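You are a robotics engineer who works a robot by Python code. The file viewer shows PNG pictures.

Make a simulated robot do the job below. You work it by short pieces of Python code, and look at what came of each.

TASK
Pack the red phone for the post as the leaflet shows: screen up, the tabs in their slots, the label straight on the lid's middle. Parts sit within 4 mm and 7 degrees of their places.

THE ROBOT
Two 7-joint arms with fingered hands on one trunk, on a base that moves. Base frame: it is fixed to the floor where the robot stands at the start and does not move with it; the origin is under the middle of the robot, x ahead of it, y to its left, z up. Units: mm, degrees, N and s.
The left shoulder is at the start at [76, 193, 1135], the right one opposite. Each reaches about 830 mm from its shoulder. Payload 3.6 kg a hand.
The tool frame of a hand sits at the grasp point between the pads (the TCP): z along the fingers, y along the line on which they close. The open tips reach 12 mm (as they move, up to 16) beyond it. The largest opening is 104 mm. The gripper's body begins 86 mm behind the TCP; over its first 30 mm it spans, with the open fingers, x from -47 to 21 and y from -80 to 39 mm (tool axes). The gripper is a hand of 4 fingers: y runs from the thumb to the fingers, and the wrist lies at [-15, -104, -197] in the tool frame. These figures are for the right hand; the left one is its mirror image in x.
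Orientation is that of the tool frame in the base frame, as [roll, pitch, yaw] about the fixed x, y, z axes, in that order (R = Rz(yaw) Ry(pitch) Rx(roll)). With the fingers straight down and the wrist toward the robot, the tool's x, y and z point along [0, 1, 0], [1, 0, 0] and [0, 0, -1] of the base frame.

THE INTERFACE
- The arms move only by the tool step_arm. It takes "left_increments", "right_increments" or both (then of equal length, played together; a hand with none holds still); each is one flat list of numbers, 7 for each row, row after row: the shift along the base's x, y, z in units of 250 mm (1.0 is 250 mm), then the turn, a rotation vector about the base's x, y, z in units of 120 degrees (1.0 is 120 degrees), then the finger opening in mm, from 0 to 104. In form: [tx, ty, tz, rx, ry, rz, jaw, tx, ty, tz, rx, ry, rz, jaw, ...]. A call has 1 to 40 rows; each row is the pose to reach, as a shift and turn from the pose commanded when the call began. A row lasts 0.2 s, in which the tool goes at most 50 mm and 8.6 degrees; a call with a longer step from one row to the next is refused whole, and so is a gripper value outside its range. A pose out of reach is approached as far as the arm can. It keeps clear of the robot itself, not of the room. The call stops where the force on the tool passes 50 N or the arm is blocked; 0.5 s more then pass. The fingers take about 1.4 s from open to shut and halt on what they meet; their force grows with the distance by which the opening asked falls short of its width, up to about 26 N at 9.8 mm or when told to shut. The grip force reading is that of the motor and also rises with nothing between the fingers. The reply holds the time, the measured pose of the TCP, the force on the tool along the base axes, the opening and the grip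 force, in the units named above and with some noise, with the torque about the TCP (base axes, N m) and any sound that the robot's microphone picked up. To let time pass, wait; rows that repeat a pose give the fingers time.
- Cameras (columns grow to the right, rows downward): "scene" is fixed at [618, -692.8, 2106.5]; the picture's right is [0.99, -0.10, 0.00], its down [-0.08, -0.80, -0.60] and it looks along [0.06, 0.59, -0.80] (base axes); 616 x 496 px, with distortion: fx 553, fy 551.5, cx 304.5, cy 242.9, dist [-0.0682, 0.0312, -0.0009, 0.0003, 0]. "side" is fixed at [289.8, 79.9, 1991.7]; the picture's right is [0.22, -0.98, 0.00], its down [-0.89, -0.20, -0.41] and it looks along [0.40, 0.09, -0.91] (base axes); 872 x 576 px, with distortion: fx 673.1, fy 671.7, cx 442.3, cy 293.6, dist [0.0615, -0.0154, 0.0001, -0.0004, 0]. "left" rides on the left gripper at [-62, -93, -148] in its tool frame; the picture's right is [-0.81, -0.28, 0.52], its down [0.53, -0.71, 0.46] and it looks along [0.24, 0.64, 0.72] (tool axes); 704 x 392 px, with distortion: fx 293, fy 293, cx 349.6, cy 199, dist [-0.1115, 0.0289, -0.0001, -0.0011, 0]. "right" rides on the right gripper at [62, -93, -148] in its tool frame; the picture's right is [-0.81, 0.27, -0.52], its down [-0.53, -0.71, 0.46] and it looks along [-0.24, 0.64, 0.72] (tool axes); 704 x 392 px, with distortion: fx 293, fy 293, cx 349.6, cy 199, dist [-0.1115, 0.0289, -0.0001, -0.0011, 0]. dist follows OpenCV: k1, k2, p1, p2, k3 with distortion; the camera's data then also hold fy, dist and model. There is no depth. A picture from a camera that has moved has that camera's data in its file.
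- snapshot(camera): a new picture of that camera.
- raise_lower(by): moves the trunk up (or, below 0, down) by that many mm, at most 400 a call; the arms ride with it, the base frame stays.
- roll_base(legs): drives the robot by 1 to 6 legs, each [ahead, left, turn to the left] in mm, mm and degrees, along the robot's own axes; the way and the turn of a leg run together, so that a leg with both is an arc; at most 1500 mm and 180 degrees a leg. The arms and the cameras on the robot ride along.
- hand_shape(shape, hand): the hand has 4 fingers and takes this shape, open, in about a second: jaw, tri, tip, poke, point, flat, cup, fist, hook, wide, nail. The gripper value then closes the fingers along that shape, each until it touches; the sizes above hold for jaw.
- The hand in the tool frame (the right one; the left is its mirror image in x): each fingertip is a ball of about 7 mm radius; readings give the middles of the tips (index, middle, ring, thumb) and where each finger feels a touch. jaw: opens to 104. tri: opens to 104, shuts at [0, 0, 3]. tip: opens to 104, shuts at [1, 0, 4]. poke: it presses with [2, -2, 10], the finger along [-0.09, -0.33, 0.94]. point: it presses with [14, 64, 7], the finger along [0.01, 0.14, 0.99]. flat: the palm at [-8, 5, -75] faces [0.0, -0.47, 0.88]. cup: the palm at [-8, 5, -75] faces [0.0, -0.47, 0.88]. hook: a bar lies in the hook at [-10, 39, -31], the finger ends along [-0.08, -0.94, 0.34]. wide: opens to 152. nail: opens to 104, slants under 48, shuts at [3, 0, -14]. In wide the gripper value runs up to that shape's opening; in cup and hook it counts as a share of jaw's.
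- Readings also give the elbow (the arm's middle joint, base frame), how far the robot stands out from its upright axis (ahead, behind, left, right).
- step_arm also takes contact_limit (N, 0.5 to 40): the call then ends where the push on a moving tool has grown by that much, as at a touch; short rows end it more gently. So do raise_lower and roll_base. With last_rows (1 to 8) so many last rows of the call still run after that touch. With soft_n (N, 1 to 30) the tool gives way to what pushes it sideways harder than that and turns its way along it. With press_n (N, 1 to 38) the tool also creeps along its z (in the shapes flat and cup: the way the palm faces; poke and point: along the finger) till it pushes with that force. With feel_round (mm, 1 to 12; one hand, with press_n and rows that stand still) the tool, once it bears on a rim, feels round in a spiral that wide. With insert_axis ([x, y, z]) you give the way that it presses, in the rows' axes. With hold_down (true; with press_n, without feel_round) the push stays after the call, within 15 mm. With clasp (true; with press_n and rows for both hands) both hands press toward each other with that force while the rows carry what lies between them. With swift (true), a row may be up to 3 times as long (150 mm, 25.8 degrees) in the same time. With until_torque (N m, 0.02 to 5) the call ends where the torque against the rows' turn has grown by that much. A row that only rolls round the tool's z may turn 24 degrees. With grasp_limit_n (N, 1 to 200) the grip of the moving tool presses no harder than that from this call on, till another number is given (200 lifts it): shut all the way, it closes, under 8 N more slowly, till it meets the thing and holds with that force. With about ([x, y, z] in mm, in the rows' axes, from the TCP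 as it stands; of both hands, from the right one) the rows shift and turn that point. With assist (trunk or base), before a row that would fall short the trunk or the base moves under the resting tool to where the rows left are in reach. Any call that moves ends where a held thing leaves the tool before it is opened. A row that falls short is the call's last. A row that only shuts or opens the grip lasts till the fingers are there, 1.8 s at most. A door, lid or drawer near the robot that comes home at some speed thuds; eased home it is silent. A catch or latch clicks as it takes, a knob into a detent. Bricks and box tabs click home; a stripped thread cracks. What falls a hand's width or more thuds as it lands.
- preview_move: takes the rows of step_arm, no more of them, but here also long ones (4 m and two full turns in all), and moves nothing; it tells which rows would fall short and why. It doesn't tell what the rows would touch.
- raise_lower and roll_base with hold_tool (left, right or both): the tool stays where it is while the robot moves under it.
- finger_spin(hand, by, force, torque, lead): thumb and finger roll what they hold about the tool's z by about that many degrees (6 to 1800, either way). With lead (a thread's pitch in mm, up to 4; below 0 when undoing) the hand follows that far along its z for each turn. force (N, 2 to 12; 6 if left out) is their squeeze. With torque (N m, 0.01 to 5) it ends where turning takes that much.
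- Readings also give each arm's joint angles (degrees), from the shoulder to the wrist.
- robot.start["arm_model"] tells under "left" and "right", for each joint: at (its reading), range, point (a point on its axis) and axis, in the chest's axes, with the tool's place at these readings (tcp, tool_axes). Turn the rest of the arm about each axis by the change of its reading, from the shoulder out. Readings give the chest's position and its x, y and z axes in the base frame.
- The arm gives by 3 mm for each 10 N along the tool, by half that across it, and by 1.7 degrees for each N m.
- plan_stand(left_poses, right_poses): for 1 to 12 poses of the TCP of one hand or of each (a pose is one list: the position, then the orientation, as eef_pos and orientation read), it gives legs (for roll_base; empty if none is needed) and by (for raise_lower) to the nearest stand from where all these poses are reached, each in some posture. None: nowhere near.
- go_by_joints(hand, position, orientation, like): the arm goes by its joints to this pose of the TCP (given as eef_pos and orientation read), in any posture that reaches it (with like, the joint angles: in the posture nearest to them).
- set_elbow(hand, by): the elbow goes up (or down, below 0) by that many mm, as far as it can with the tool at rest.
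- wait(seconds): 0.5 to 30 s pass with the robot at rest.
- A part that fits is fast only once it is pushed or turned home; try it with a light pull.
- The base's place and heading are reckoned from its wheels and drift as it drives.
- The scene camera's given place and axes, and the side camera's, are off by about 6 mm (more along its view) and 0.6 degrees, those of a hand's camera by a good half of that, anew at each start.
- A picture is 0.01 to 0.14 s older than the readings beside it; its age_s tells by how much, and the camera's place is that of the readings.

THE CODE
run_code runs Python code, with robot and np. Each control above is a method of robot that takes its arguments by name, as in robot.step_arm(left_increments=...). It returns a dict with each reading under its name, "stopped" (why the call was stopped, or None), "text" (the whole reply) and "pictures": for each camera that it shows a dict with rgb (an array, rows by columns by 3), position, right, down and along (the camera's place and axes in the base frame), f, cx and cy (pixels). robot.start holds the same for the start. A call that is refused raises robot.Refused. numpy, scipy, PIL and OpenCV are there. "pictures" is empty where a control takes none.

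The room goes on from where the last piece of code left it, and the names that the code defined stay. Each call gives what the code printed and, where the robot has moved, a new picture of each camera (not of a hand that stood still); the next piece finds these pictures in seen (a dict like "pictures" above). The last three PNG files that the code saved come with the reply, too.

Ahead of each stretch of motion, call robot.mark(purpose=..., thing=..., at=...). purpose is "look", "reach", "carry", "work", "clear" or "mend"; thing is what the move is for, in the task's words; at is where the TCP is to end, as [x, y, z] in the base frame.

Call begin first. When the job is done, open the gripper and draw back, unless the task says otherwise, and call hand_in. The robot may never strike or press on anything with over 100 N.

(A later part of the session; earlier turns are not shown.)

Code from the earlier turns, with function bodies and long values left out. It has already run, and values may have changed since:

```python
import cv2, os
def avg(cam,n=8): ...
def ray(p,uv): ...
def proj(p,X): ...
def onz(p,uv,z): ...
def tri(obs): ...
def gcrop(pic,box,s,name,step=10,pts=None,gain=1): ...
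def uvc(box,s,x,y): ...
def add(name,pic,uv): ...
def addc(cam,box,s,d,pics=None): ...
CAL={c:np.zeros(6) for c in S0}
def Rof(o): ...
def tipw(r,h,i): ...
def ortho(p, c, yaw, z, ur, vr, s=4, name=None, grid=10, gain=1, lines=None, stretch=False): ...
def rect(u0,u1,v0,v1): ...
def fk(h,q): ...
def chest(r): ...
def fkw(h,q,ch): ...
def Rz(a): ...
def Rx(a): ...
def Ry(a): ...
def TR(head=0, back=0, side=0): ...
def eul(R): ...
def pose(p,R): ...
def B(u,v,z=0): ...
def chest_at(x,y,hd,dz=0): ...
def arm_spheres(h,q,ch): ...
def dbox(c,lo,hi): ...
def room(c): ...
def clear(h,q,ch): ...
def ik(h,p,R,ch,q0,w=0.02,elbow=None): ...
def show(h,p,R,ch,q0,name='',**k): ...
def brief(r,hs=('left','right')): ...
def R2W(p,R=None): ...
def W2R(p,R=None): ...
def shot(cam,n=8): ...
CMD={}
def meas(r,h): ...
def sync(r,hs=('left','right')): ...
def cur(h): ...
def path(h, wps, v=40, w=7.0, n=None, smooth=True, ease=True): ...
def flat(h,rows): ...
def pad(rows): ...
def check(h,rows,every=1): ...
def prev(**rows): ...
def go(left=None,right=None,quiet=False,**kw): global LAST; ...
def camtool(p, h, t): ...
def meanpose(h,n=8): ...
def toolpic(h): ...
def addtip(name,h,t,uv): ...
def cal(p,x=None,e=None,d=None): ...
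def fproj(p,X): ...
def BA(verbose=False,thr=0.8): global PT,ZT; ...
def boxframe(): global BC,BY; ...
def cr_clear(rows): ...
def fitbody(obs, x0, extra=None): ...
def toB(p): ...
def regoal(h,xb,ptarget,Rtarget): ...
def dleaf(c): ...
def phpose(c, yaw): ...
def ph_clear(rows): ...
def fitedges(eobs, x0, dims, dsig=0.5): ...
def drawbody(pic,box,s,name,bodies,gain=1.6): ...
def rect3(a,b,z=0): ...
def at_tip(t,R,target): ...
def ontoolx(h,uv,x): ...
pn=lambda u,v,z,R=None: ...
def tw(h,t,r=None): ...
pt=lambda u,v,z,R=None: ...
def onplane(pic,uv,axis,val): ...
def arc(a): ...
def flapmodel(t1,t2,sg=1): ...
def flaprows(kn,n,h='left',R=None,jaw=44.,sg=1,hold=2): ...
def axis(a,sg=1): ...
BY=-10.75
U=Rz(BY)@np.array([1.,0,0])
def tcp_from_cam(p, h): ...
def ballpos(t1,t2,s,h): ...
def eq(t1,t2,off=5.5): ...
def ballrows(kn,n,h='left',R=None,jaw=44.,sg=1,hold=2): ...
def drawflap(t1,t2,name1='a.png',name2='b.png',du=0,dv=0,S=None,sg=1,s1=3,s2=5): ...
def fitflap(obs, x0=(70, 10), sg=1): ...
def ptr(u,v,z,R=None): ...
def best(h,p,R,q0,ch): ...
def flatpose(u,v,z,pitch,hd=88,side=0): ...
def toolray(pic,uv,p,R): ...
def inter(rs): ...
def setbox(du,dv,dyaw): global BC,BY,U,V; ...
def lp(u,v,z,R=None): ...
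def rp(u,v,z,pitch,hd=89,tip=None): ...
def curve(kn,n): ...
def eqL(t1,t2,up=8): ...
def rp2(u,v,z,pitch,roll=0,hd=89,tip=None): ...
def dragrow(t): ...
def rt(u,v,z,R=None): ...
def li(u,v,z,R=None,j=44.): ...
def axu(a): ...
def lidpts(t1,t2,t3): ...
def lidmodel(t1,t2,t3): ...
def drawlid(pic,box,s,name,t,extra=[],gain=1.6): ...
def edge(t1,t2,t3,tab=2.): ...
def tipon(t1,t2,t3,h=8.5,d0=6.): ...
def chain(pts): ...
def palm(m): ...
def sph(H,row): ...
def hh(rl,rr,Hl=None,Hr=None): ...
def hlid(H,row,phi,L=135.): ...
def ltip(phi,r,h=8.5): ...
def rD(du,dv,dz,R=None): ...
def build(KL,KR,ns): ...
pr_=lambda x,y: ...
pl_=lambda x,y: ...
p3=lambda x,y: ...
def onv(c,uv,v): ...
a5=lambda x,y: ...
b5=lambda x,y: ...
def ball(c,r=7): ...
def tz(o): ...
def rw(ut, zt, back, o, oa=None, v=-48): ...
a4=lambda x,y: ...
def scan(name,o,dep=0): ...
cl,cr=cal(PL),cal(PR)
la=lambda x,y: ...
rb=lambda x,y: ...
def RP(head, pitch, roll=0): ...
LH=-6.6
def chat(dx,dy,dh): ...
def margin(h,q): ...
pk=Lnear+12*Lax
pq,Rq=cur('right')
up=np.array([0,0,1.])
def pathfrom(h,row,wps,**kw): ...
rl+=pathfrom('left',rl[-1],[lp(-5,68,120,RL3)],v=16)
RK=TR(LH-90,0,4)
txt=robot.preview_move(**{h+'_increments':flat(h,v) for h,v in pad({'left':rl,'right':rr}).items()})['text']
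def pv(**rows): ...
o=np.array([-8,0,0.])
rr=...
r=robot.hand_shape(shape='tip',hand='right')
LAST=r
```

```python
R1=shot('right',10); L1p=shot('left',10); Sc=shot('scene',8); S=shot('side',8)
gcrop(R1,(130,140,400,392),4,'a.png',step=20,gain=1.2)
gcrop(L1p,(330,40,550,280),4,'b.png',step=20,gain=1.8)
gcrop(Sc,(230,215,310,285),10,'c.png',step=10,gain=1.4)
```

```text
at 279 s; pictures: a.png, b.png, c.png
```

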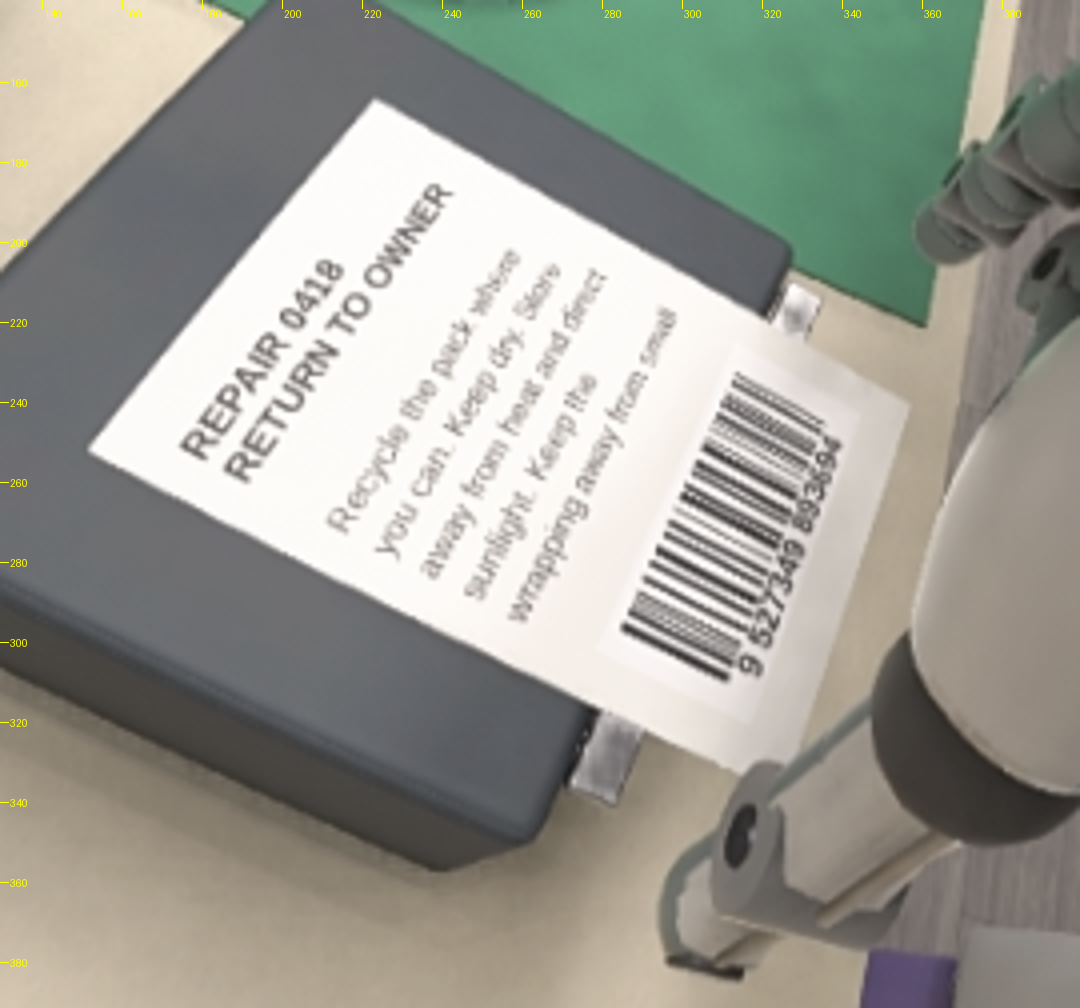

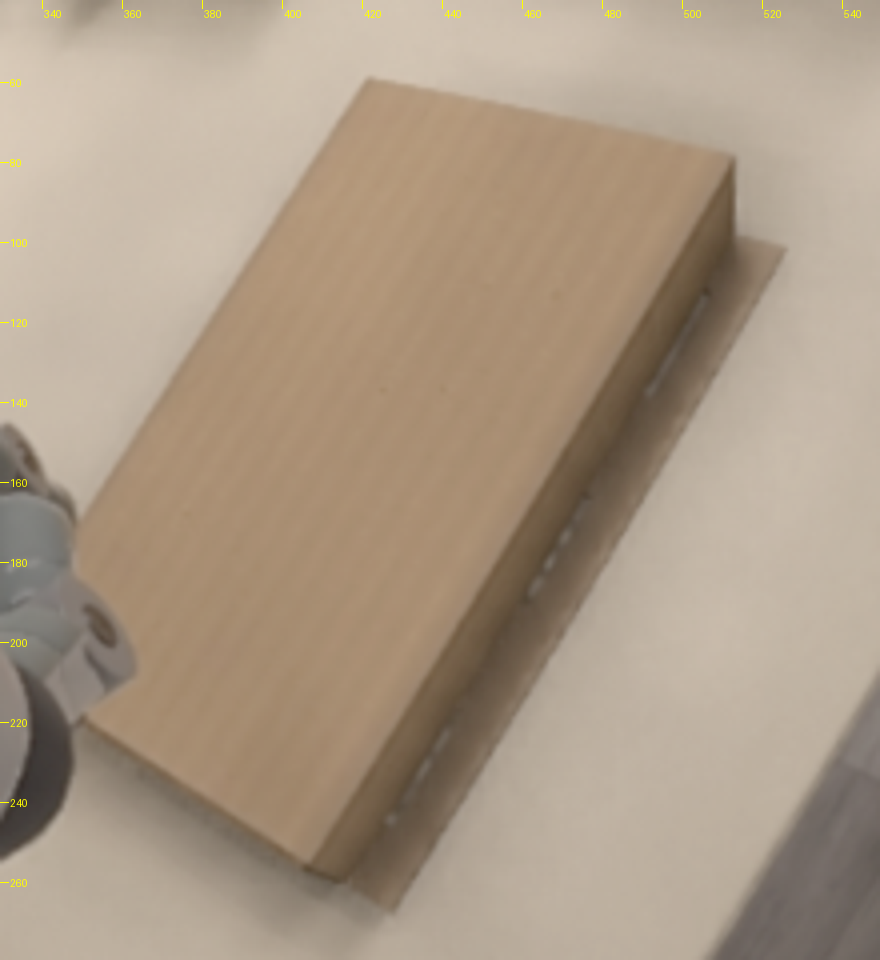

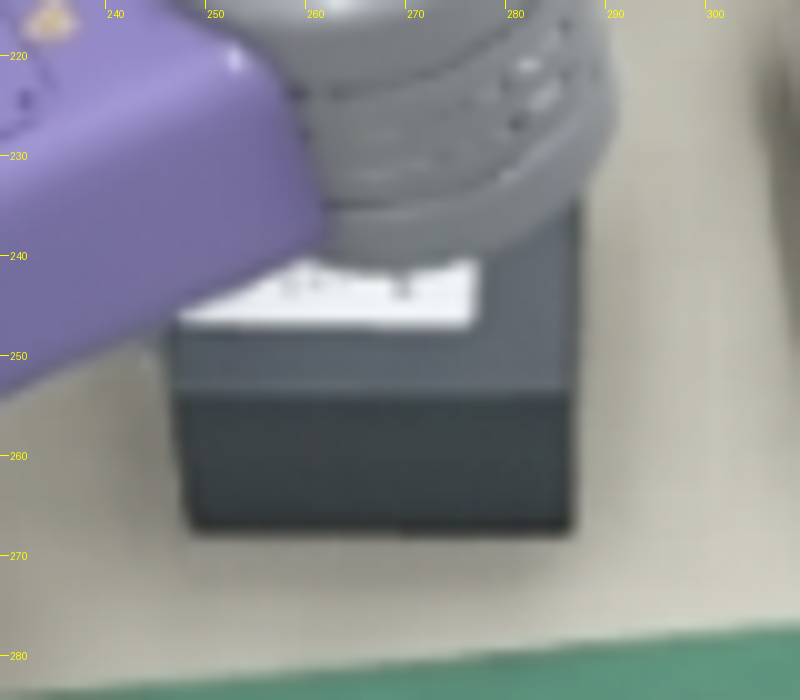

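```python
c1=cal(R1); r4=lambda x,y:(130+x/4-.5,140+y/4-.5)
C1={'fr':r4(375,97),'fl':r4(88,450),'nr':r4(911,405)}
old={'nr':((632,541),(559,727)),'fr':((372,166),(973,453)),'fl':((72,335),(681,220))}
for k in C1:
    print(k,'L',tri([(c1,C1[k]),(cl,la(*old[k][0]))]),'\n   R',tri([(c1,C1[k]),(cr,rb(*old[k][1]))]))
print('scene',tri([(c1,C1['fr']),(cal(Sc),(230+473/10-.5,215+327/10-.5))]))
for z in (888,891,894,897):
    Q={k:onz(c1,C1[k],z) for k in C1}; e1=onz(c1,r4(735,773),z); e2=onz(c1,r4(803,742),z)
    print(z,{k:v[:2].round(1) for k,v in Q.items()},'len',np.linalg.norm(Q['fr']-Q['nr']).round(1),'wid',np.linalg.norm(Q['fr']-Q['fl']).round(1),e1[:2].round(1),e2[:2].round(1),'bar',onz(c1,r4(822,298),z)[:2].round(1),onz(c1,r4(615,805),z)[:2].round(1))
gcrop(R1,(70,230,290,370),5,'a.png',step=20,gain=2)
```

```text
fr L (array([642.2, 204.1, 898.6]), [array([-0. , -0.9]), array([-0.1,  0.5])]) 
   R (array([642.2, 201.8, 893.3]), [array([0.4, 1.1]), array([ 0.5, -0.2])])
fl L (array([649.6, 280.2, 899.8]), [array([ 0. , -0.3]), array([-0.1,  0.1])]) 
   R (array([650.6, 278.9, 893.8]), [array([0.3, 0.7]), array([ 0.3, -0.1])])
nr L (array([528.8, 216.4, 896.2]), [array([ 0. , -0.4]), array([-0.1,  0.3])]) 
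   R (array([527.1, 214.5, 892.5]), [array([0.1, 0.2]), array([ 0.1, -0. ])])
scene (array([643.3, 202. , 894.5]), [array([-0.8, -0.4]), array([-0.2,  0.1])])
888 {'fr': array([643.9, 197.3]), 'fl': array([652.3, 277. ]), 'nr': array([525.2, 211.5])} len 119.5 wid 80.1 [542.9 289.5] [532.5 281.4] bar [549.3 196.4] [560.4 299.5]
891 {'fr': array([643.3, 199.5]), 'fl': array([651.6, 277.8]), 'nr': array([526.5, 213.4])} len 117.6 wid 78.8 [543.9 290.2] [533.7 282.2] bar [550.2 198.6] [561.1 300. ]
894 {'fr': array([642.7, 201.6]), 'fl': array([650.9, 278.7]), 'nr': array([527.8, 215.3])} len 115.8 wid 77.5 [544.9 290.8] [534.8 283. ] bar [551.1 200.7] [561.9 300.6]
897 {'fr': array([642.1, 203.7]), 'fl': array([650.2, 279.6]), 'nr': array([529.1, 217.2])} len 113.9 wid 76.3 [545.9 291.5] [536.  283.8] bar [552.  202.9] [562.6 301.1]
at 279 s; pictures: a.png
```

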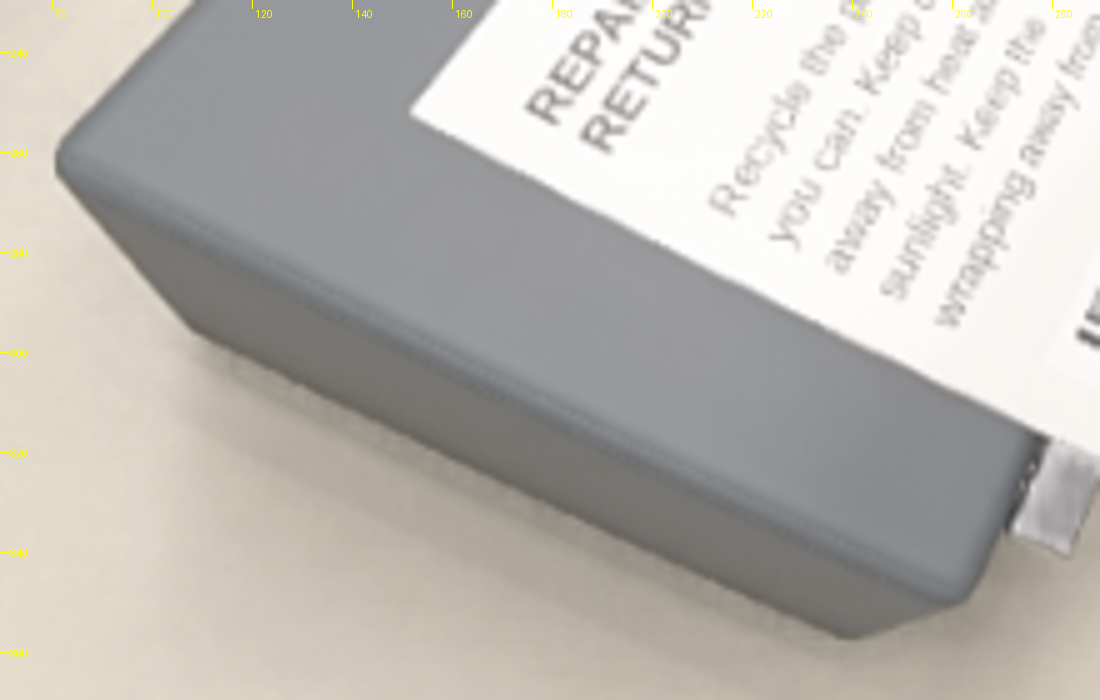

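```python
LH=-6.5; Lax=Rz(LH)@[1,0,0]; Lnear=np.array([532.4,254.2,895.]); RK=TR(LH-90,0,4)
gp=Lnear+12.5*Lax
p1=at_tip((0.2,-0.4,6.0),RK,gp+2.5*up)
p0=cur('right')[0]
rr=[(p0+(p1-p0)*np.array([a,a,b]),RK,o) for a,b,o in [(.5,.2,100),(.9,.5,94),(1,.8,88),(1,.95,88),(1,1,88)]]
robot.mark(purpose='reach',thing='label',at=[float(x) for x in W2R(p1,RK)[0]])
r=go(right=rr,contact_limit=4)
pm,Rm=meas(r,'right'); print([ (pm+Rm@np.array(t_)).round(1) for t_ in r['right_fingertips']],gp)
R2=shot('right',6); gcrop(R2,(130,100,400,392),4,'a.png',step=20,gain=1.2)
```

```text
t 280.3 stopped: None
right [543.4, 256.6, 904.5] [-179.7, -3.9, -6.4] F [-0.6, 0.0, -0.5] M [0.01, 0.0, 0.01] w 83.4 gf 0.1 tip 
   tips [[0.6, 49.5, 4.1], [-9.1, -4.3, -46.9], [-25.8, -7.4, -54.4], [0.2, -50.8, 2.2]] q [126.2, -14.3, -99.6, 103.2, -69.9, 110.8, 35.5] el [623.8, 97.8, 1156.5]
  | right joints allow a turn about the tool's z of: [150.0, -30.0]
  | robot x, y, heading: [254.7, 184.6, -0.2]
  | chest position: [314.3, 186.0, 1145.1]
  world right [543.85 254.99 904.5 ]
[array([539.2, 205.7, 900.2]), array([532.1, 260.4, 950.7]), array([515.4, 265.4, 957.1]), array([549.9, 305.4, 902.6])] [544.82 252.78 895.  ]
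at 280 s; pictures: scene, right, side, a.png
```

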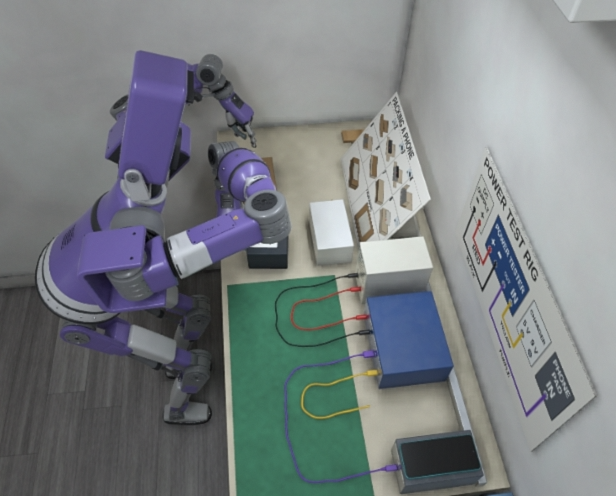

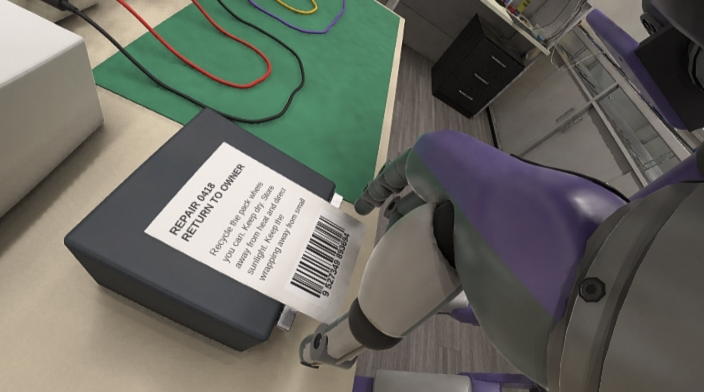

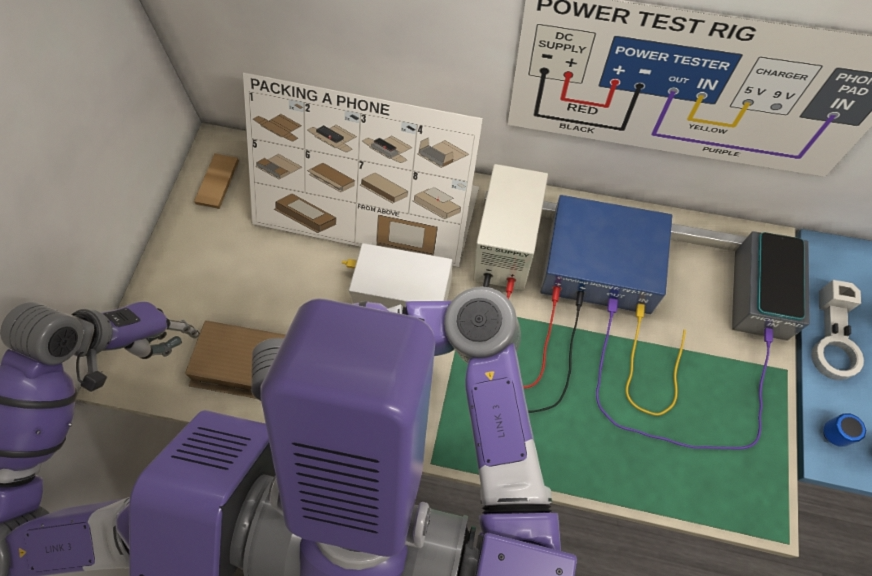

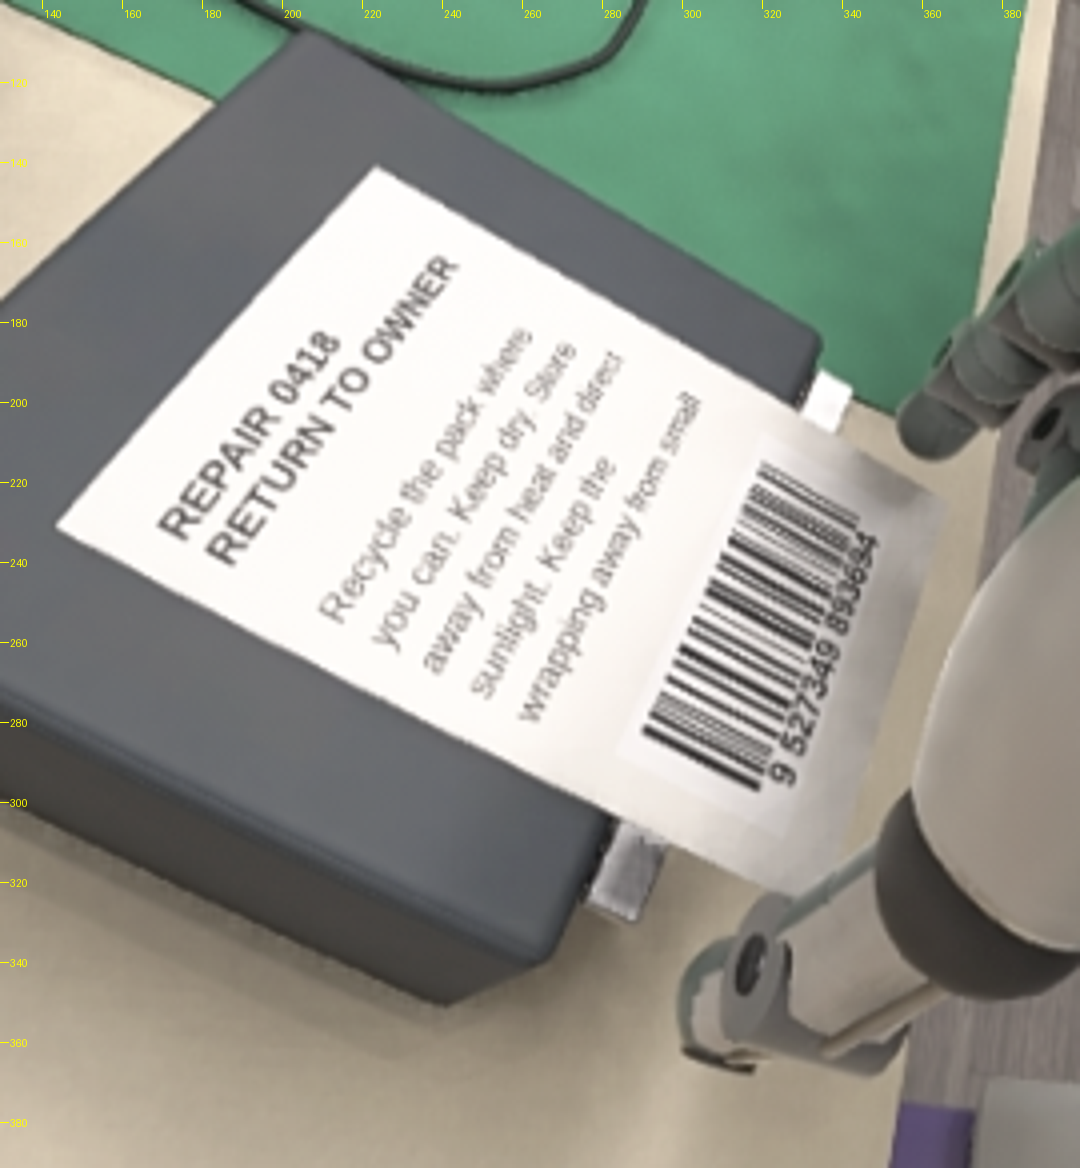

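```python
c2=cal(R2); s4=lambda x,y:(130+x/4-.5,100+y/4-.5)
C2={'fr':s4(377,165),'fl':s4(55,525),'nr':s4(947,503)}
def subpix(pic,uv):
    g=cv2.cvtColor(np.clip(pic['rgb'],0,255).astype(np.uint8),cv2.COLOR_RGB2GRAY).astype(np.float32)
    return cv2.cornerSubPix(g,np.array([[uv]],np.float32),(4,4),(-1,-1),(3,50,1e-3))[0,0]
for k in C2:
    print(k,tri([(c1,C1[k]),(c2,C2[k])])[0],onz(c2,C2[k],895).round(1),onz(c1,C1[k],895).round(1))
# dense: match the two views on planes of several heights
for z in (889,891,893,895,897,899):
    a,_,_=ortho(R1,(590,247),LH,z,(-62,62),(-45,45),s=3); b,_,_=ortho(R2,(590,247),LH,z,(-62,62),(-45,45),s=3)
    a=cv2.cvtColor(a.astype(np.uint8),cv2.COLOR_RGB2GRAY).astype(np.float32); b=cv2.cvtColor(b.astype(np.uint8),cv2.COLOR_RGB2GRAY).astype(np.float32)
    M=np.eye(2,3,dtype=np.float32); mask=np.zeros(a.shape,np.uint8); mask[10:330,15:255]=1
    cc,M=cv2.findTransformECC(a,b,M,cv2.MOTION_AFFINE,(3,200,1e-6),mask,5); print(z,round(cc,3),np.round(M[:,:2],4).tolist(),((M[:,:2]-np.eye(2))@[135,186]+M[:,2])/3)
```

```text
fr [638.8 215.7 914. ] [643.4 200.2 895. ] [642.5 202.3 895. ]
fl [644.  286.8 922.2] [651.9 277.3 895. ] [650.6 279.  895. ]
nr [534.6 224.4 908.5] [529.1 214.4 895. ] [528.2 216.  895. ]
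889 0.798 [[1.0010000467300415, -0.03500000014901161], [0.0010000000474974513, 1.0088000297546387]] [ 0.62 -1.15]
891 0.792 [[1.0, -0.03480000048875809], [0.0007999999797903001, 1.0077999830245972]] [ 0.49 -1.11]
893 0.976 [[1.0083999633789062, -0.0007999999797903001], [0.0003000000142492354, 1.0049999952316284]] [ 1.77 -1.11]
895 0.972 [[1.0073000192642212, -0.0007999999797903001], [0.0007999999797903001, 1.0038000345230103]] [ 1.63 -1.07]
897 0.97 [[1.0063999891281128, -0.0007999999797903001], [0.0003000000142492354, 1.003999948501587]] [ 1.49 -1.01]
899 0.969 [[1.0053999423980713, -0.0008999999845400453], [0.0005000000237487257, 1.0027999877929688]] [ 1.34 -0.96]
at 280 s; pictures: none, as the robot has not moved
```

```python
def handof(pic,h='right'):
    Rc_=np.array([pic['right'],pic['down'],pic['along']]).T
    m=1 if h=='right' else -1
    return np.array(pic['position']),Rc_
for nm,pic in (('R1',R1),('R2',R2),('seen',seen['right'])):
    print(nm,np.round(pic['position'],1),np.round(pic['along'],4),np.round(pic['right'],4))
print(np.array(LAST['right_eef_pos'])+Rof(LAST['right_orientation'])@[62,-93,-148], CMD['right'][0])
print(CAL)
```

```text
R1 [ 607.   341.1 1078.1] [-0.26 -0.61 -0.74] [-0.87 -0.18  0.46]
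R2 [ 604.5  342.5 1057.5] [-0.26 -0.62 -0.74] [-0.87 -0.18  0.46]
seen [ 604.5  342.5 1057.5] [-0.26 -0.62 -0.74] [-0.87 -0.18  0.46]
[ 605.11  342.48 1056.86] [543.71 254.07 903.47]
{'side': array([-0.05,  1.78,  2.53, -0.53, -0.17,  0.15]), 'scene': array([ 1.34, -2.13,  1.59,  0.01, -0.25, -0.01]), 'left': array([ 0.4 ,  2.61,  7.57,  0.34, -0.34, -0.11]), 'right': array([ 2.36, -5.15,  4.54, -0.09,  0.12, -0.02])}
at 280 s; pictures: none, as the robot has not moved
```

```python
pc,Rcur=cur('right'); Lt=Rz(LH)@[0,1,0]
RK2=TR(LH-90,1.7,4)
p2=pc-3.2*Lt+0.5*Lax-4.2*up
robot.mark(purpose='reach',thing='label',at=[float(x) for x in W2R(p2,RK2)[0]])
r=go(right=[(pc-2.6*Lt-1*up,RK2,88.),(p2,RK2,88.),(p2,RK2,88.),(p2,RK2,68.),(p2,RK2,68.),(p2,RK2,68.)],grasp_limit_n=4)
pm,Rm=meas(r,'right'); print([ (pm+Rm@np.array(t_)).round(1) for t_ in r['right_fingertips']],gp)
R3=shot('right',6); gcrop(R3,(130,100,400,392),4,'a.png',step=20,gain=1.2)
```

```text
t 282.4 stopped: None
right [542.2, 251.9, 901.6] [178.4, -4.0, -6.7] F [-0.2, 0.4, 2.1] M [-0.05, 0.03, 0.0] w 69.3 gf 1.2 tip 
   tips [[-0.4, 41.6, 4.5], [-8.7, -3.5, -53.2], [-24.9, -5.9, -61.1], [0.2, -45.0, 2.8]] q [124.8, -14.8, -100.0, 102.1, -69.8, 112.8, 36.1] el [627.8, 97.8, 1151.0]
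  | right_touch: [[0.4, 37.2, 7.4], -, -, [0.3, -39.5, 5.4]]
  | right joints allow a turn about the tool's z of: [150.0, -30.0]
  | robot x, y, heading: [254.7, 184.6, -0.2]
  | chest position: [314.3, 186.0, 1144.9]
  world right [542.65 250.29 901.6 ]
[array([537.6, 208.9, 898.2]), array([530.9, 256.7, 953.9]), array([514.7, 261.3, 960.6]), array([548.4, 294.8, 897.6])] [544.82 252.78 895.  ]
at 282 s; pictures: scene, right, side, a.png
```

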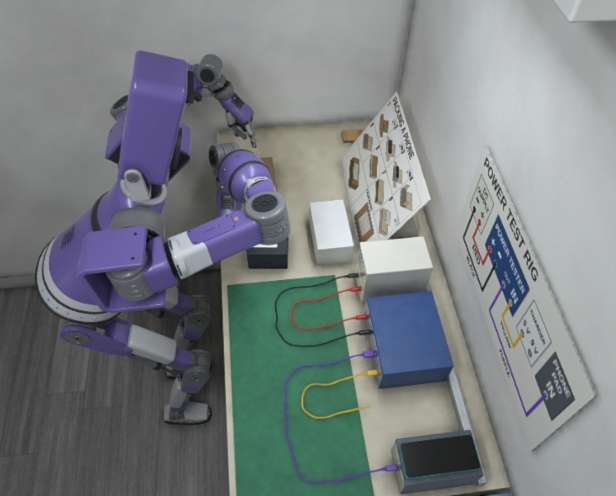

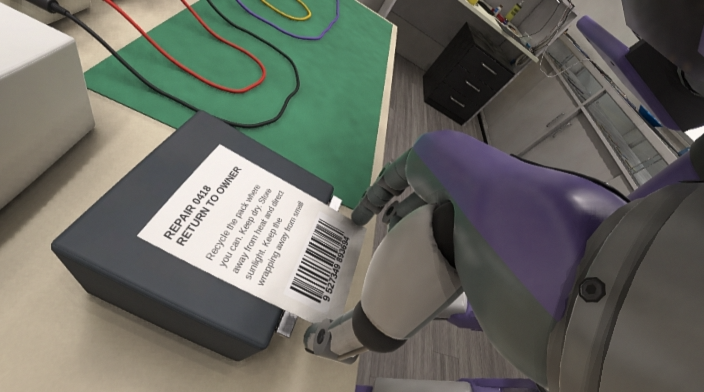

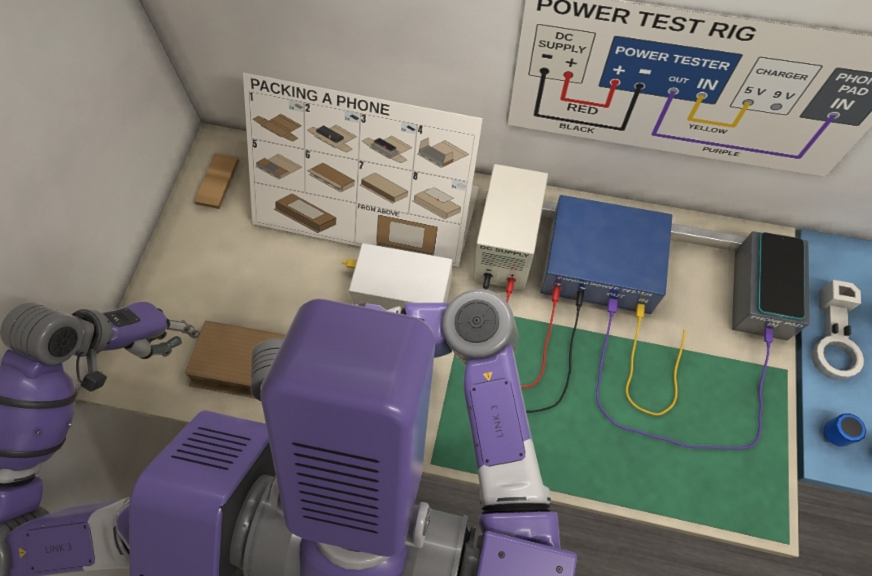

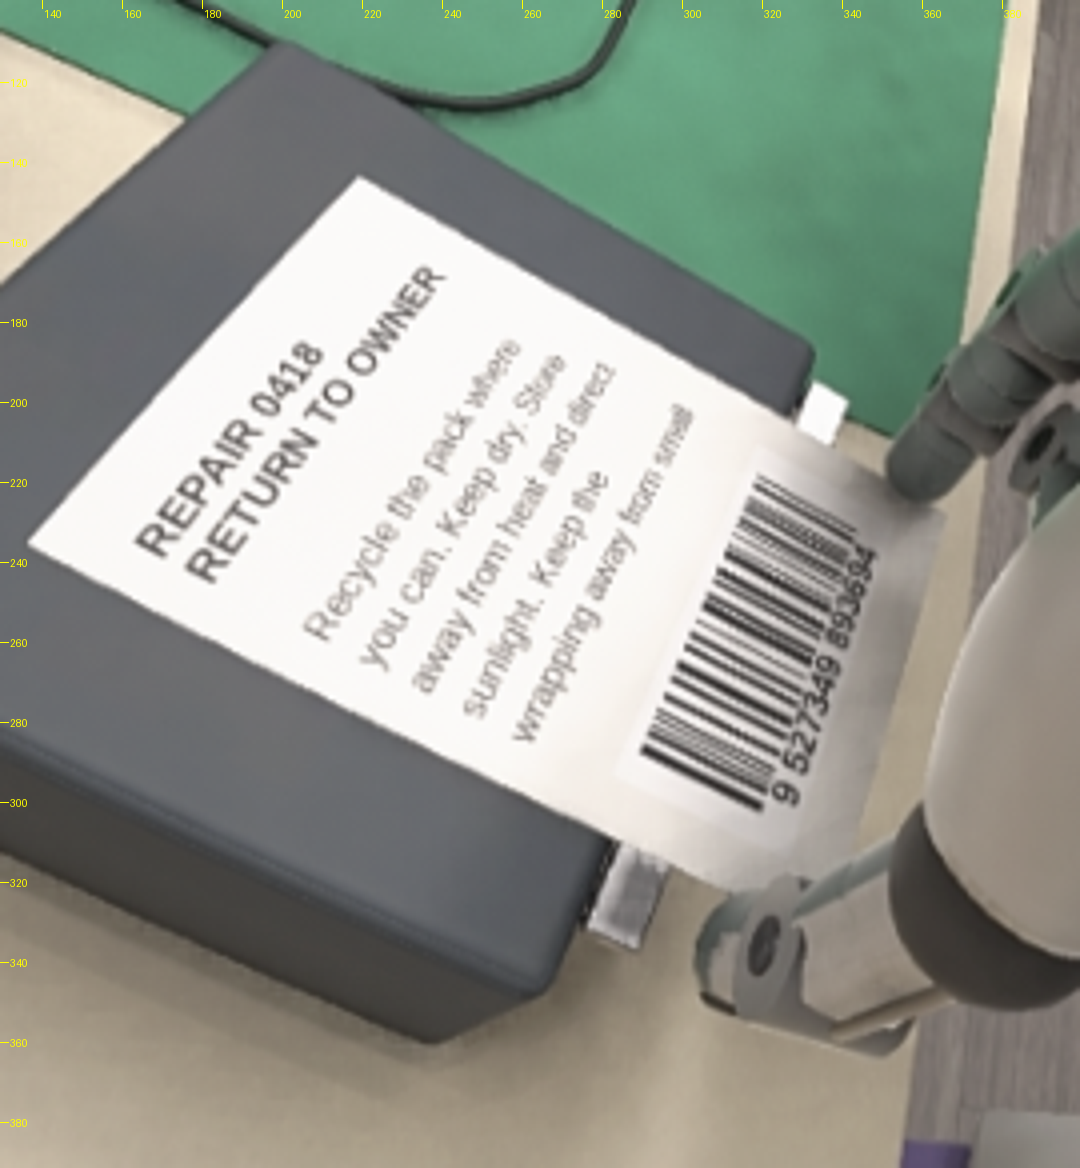

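```python
print([l for l in r['text'].split('\n') if l.startswith('right')])
c3=cal(R3)
for k,xy in {'fr':(360,176),'fl':(27,543),'nr':(946,514)}.items(): print(k,onz(c3,s4(*xy),895).round(1))
```

```text
['right_eef_pos: [542.2, 251.9, 901.6]', 'right_orientation: [178.4, -4.0, -6.7]', 'right_wrist_force: [-0.2, 0.4, 2.1]', 'right_mean force: [0.1, 0.48, 1.31]', 'right_moment: [-0.05, 0.03, 0.0]', 'right_grip_width: 69.3', 'right_grasp_force: 1.2', 'right_shape: tip', 'right_fingertips: [[-0.4, 41.6, 4.5], [-8.7, -3.5, -53.2], [-24.9, -5.9, -61.1], [0.2, -45.0, 2.8]]', 'right_touch: [[0.4, 37.2, 7.4], -, -, [0.3, -39.5, 5.4]]', 'right_joint angles: [124.8, -14.8, -100.0, 102.1, -69.8, 112.8, 36.1]', 'right_elbow: [627.8, 97.8, 1151.0]', "right joints allow a turn about the tool's z of: [150.0, -30.0]"]
fr [643.1 200.3 895. ]
fl [651.6 277.1 895. ]
nr [529.1 214.  895. ]
at 282 s; pictures: none, as the robot has not moved
```

```python
pc,Rcur=cur('right'); p3_=pc-2.6*up+1.0*Lax
robot.mark(purpose='reach',thing='label',at=[float(x) for x in W2R(p3_,RK2)[0]])
r=go(right=[(pc,RK2,82.),(p3_,RK2,82.),(p3_,RK2,82.),(p3_,RK2,58.),(p3_,RK2,58.),(p3_,RK2,58.)],grasp_limit_n=7)
print([l for l in r['text'].split('\n') if 'mean' in l])
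pm,Rm=meas(r,'right'); print([ (pm+Rm@np.array(t_)).round(1) for t_ in r['right_fingertips']])
R3=shot('right',4); gcrop(R3,(130,100,400,392),4,'a.png',step=20,gain=1.2)
```

```text
t 285.4 stopped: None
right [543.0, 252.8, 898.4] [178.5, -4.0, -6.7] F [-0.3, -1.2, -0.1] M [-0.03, -0.01, 0.02] w 47.0 gf 1.7 tip 
   tips [[0.6, 29.8, 4.0], [-9.4, -4.0, -56.7], [-24.9, -6.0, -62.9], [-0.4, -31.1, 3.4]] q [124.5, -14.7, -100.4, 102.0, -70.3, 112.5, 35.9] el [623.9, 99.5, 1148.5]
  | right joints allow a turn about the tool's z of: [150.0, -40.0]
  | robot x, y, heading: [254.7, 184.6, -0.2]
  | chest position: [314.4, 185.9, 1144.9]
  world right [543.45 251.19 898.4 ]
['left_mean force: [-0.13, 0.06, 0.02]', 'right_mean force: [-0.01, 0.18, -0.18]']
[array([540.8, 221.4, 895.2]), array([530.9, 258.2, 954.2]), array([515.3, 262.2, 959.2]), array([547. , 282. , 894.2])]
at 285 s; pictures: scene, right, side, a.png
```

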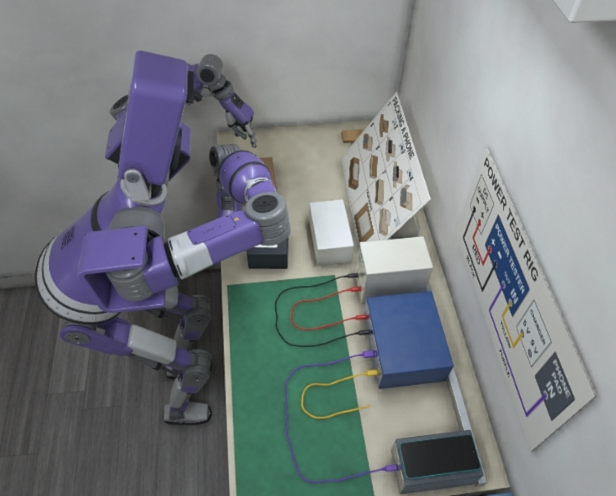

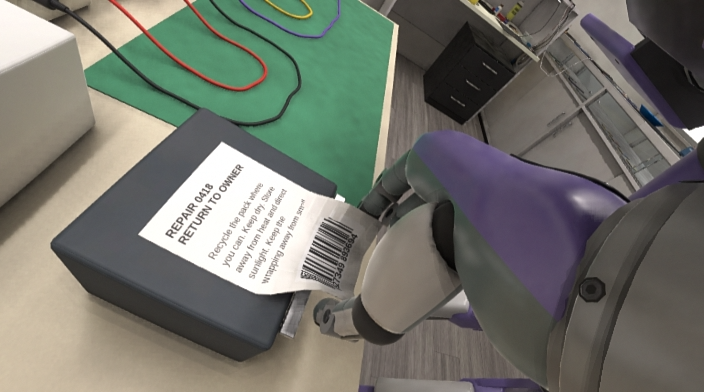

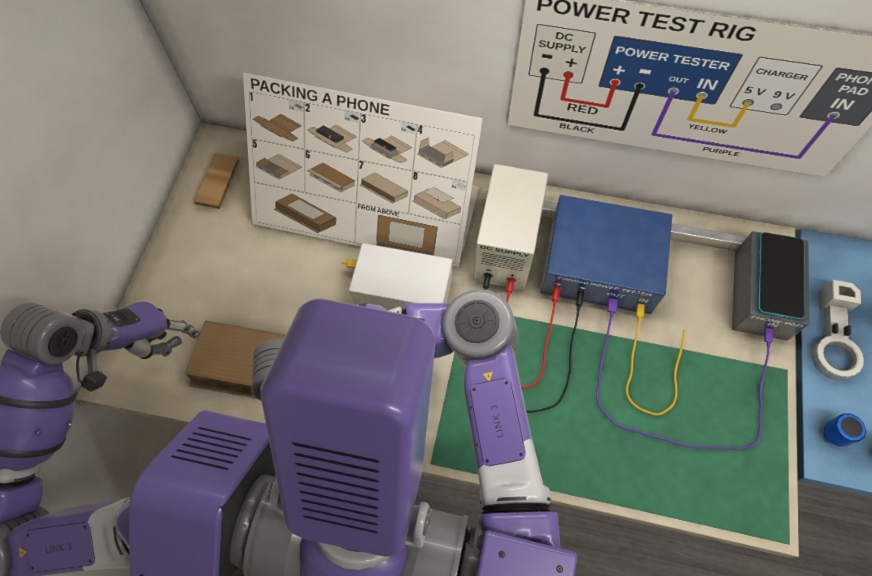

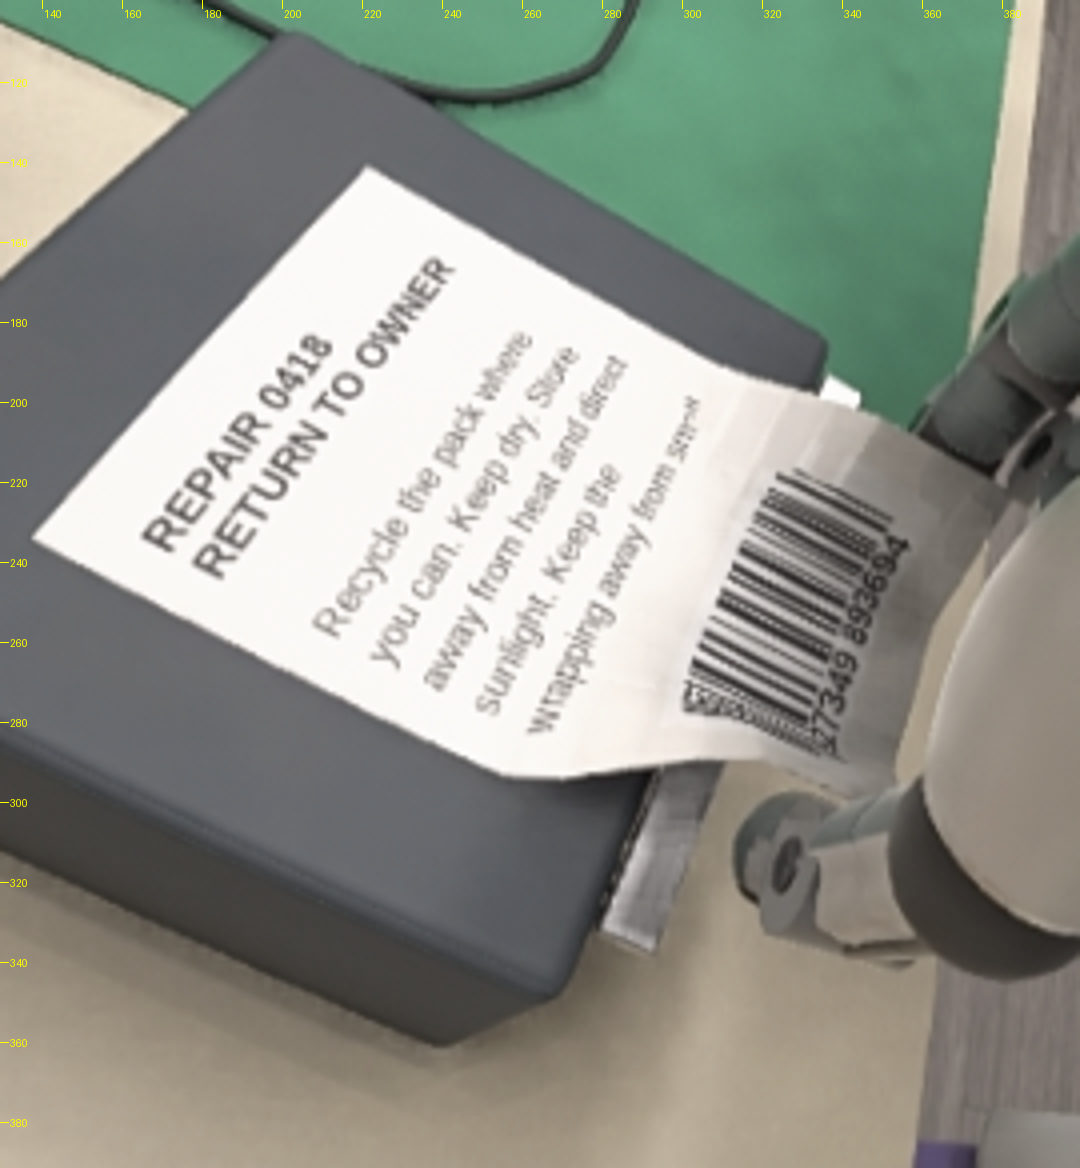

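```python
pc,Rcur=cur('right')
robot.mark(purpose='mend',thing='label',at=[float(x) for x in W2R(pc+30*up,RK2)[0]])
r=go(right=[(pc,RK2,72.),(pc,RK2,86.),(pc,RK2,100.),(pc+8*up,RK2,104.),(pc+22*up,RK2,104.),(pc+30*up,RK2,104.)],grasp_limit_n=200)
R3=shot('right',6); gcrop(R3,(130,120,400,392),4,'a.png',step=20,gain=1.0)
```

```text
t 288.4 stopped: None
right [543.4, 252.8, 928.0] [178.5, -4.0, -6.7] F [-0.1, 0.0, 0.0] M [0.03, 0.0, -0.01] w 99.9 gf 0.1 tip 
   tips [[0.3, 53.3, 4.1], [-9.1, -3.7, -47.1], [-25.5, -7.5, -56.5], [0.8, -60.2, 1.7]] q [127.2, -14.1, -96.7, 102.6, -66.9, 114.9, 36.4] el [623.6, 98.2, 1167.4]
  | right joints allow a turn about the tool's z of: [150.0, -20.0]
  | robot x, y, heading: [254.7, 184.6, -0.2]
  | chest position: [314.3, 185.9, 1144.9]
  world right [543.85 251.19 928.  ]
at 288 s; pictures: scene, right, side, a.png
```

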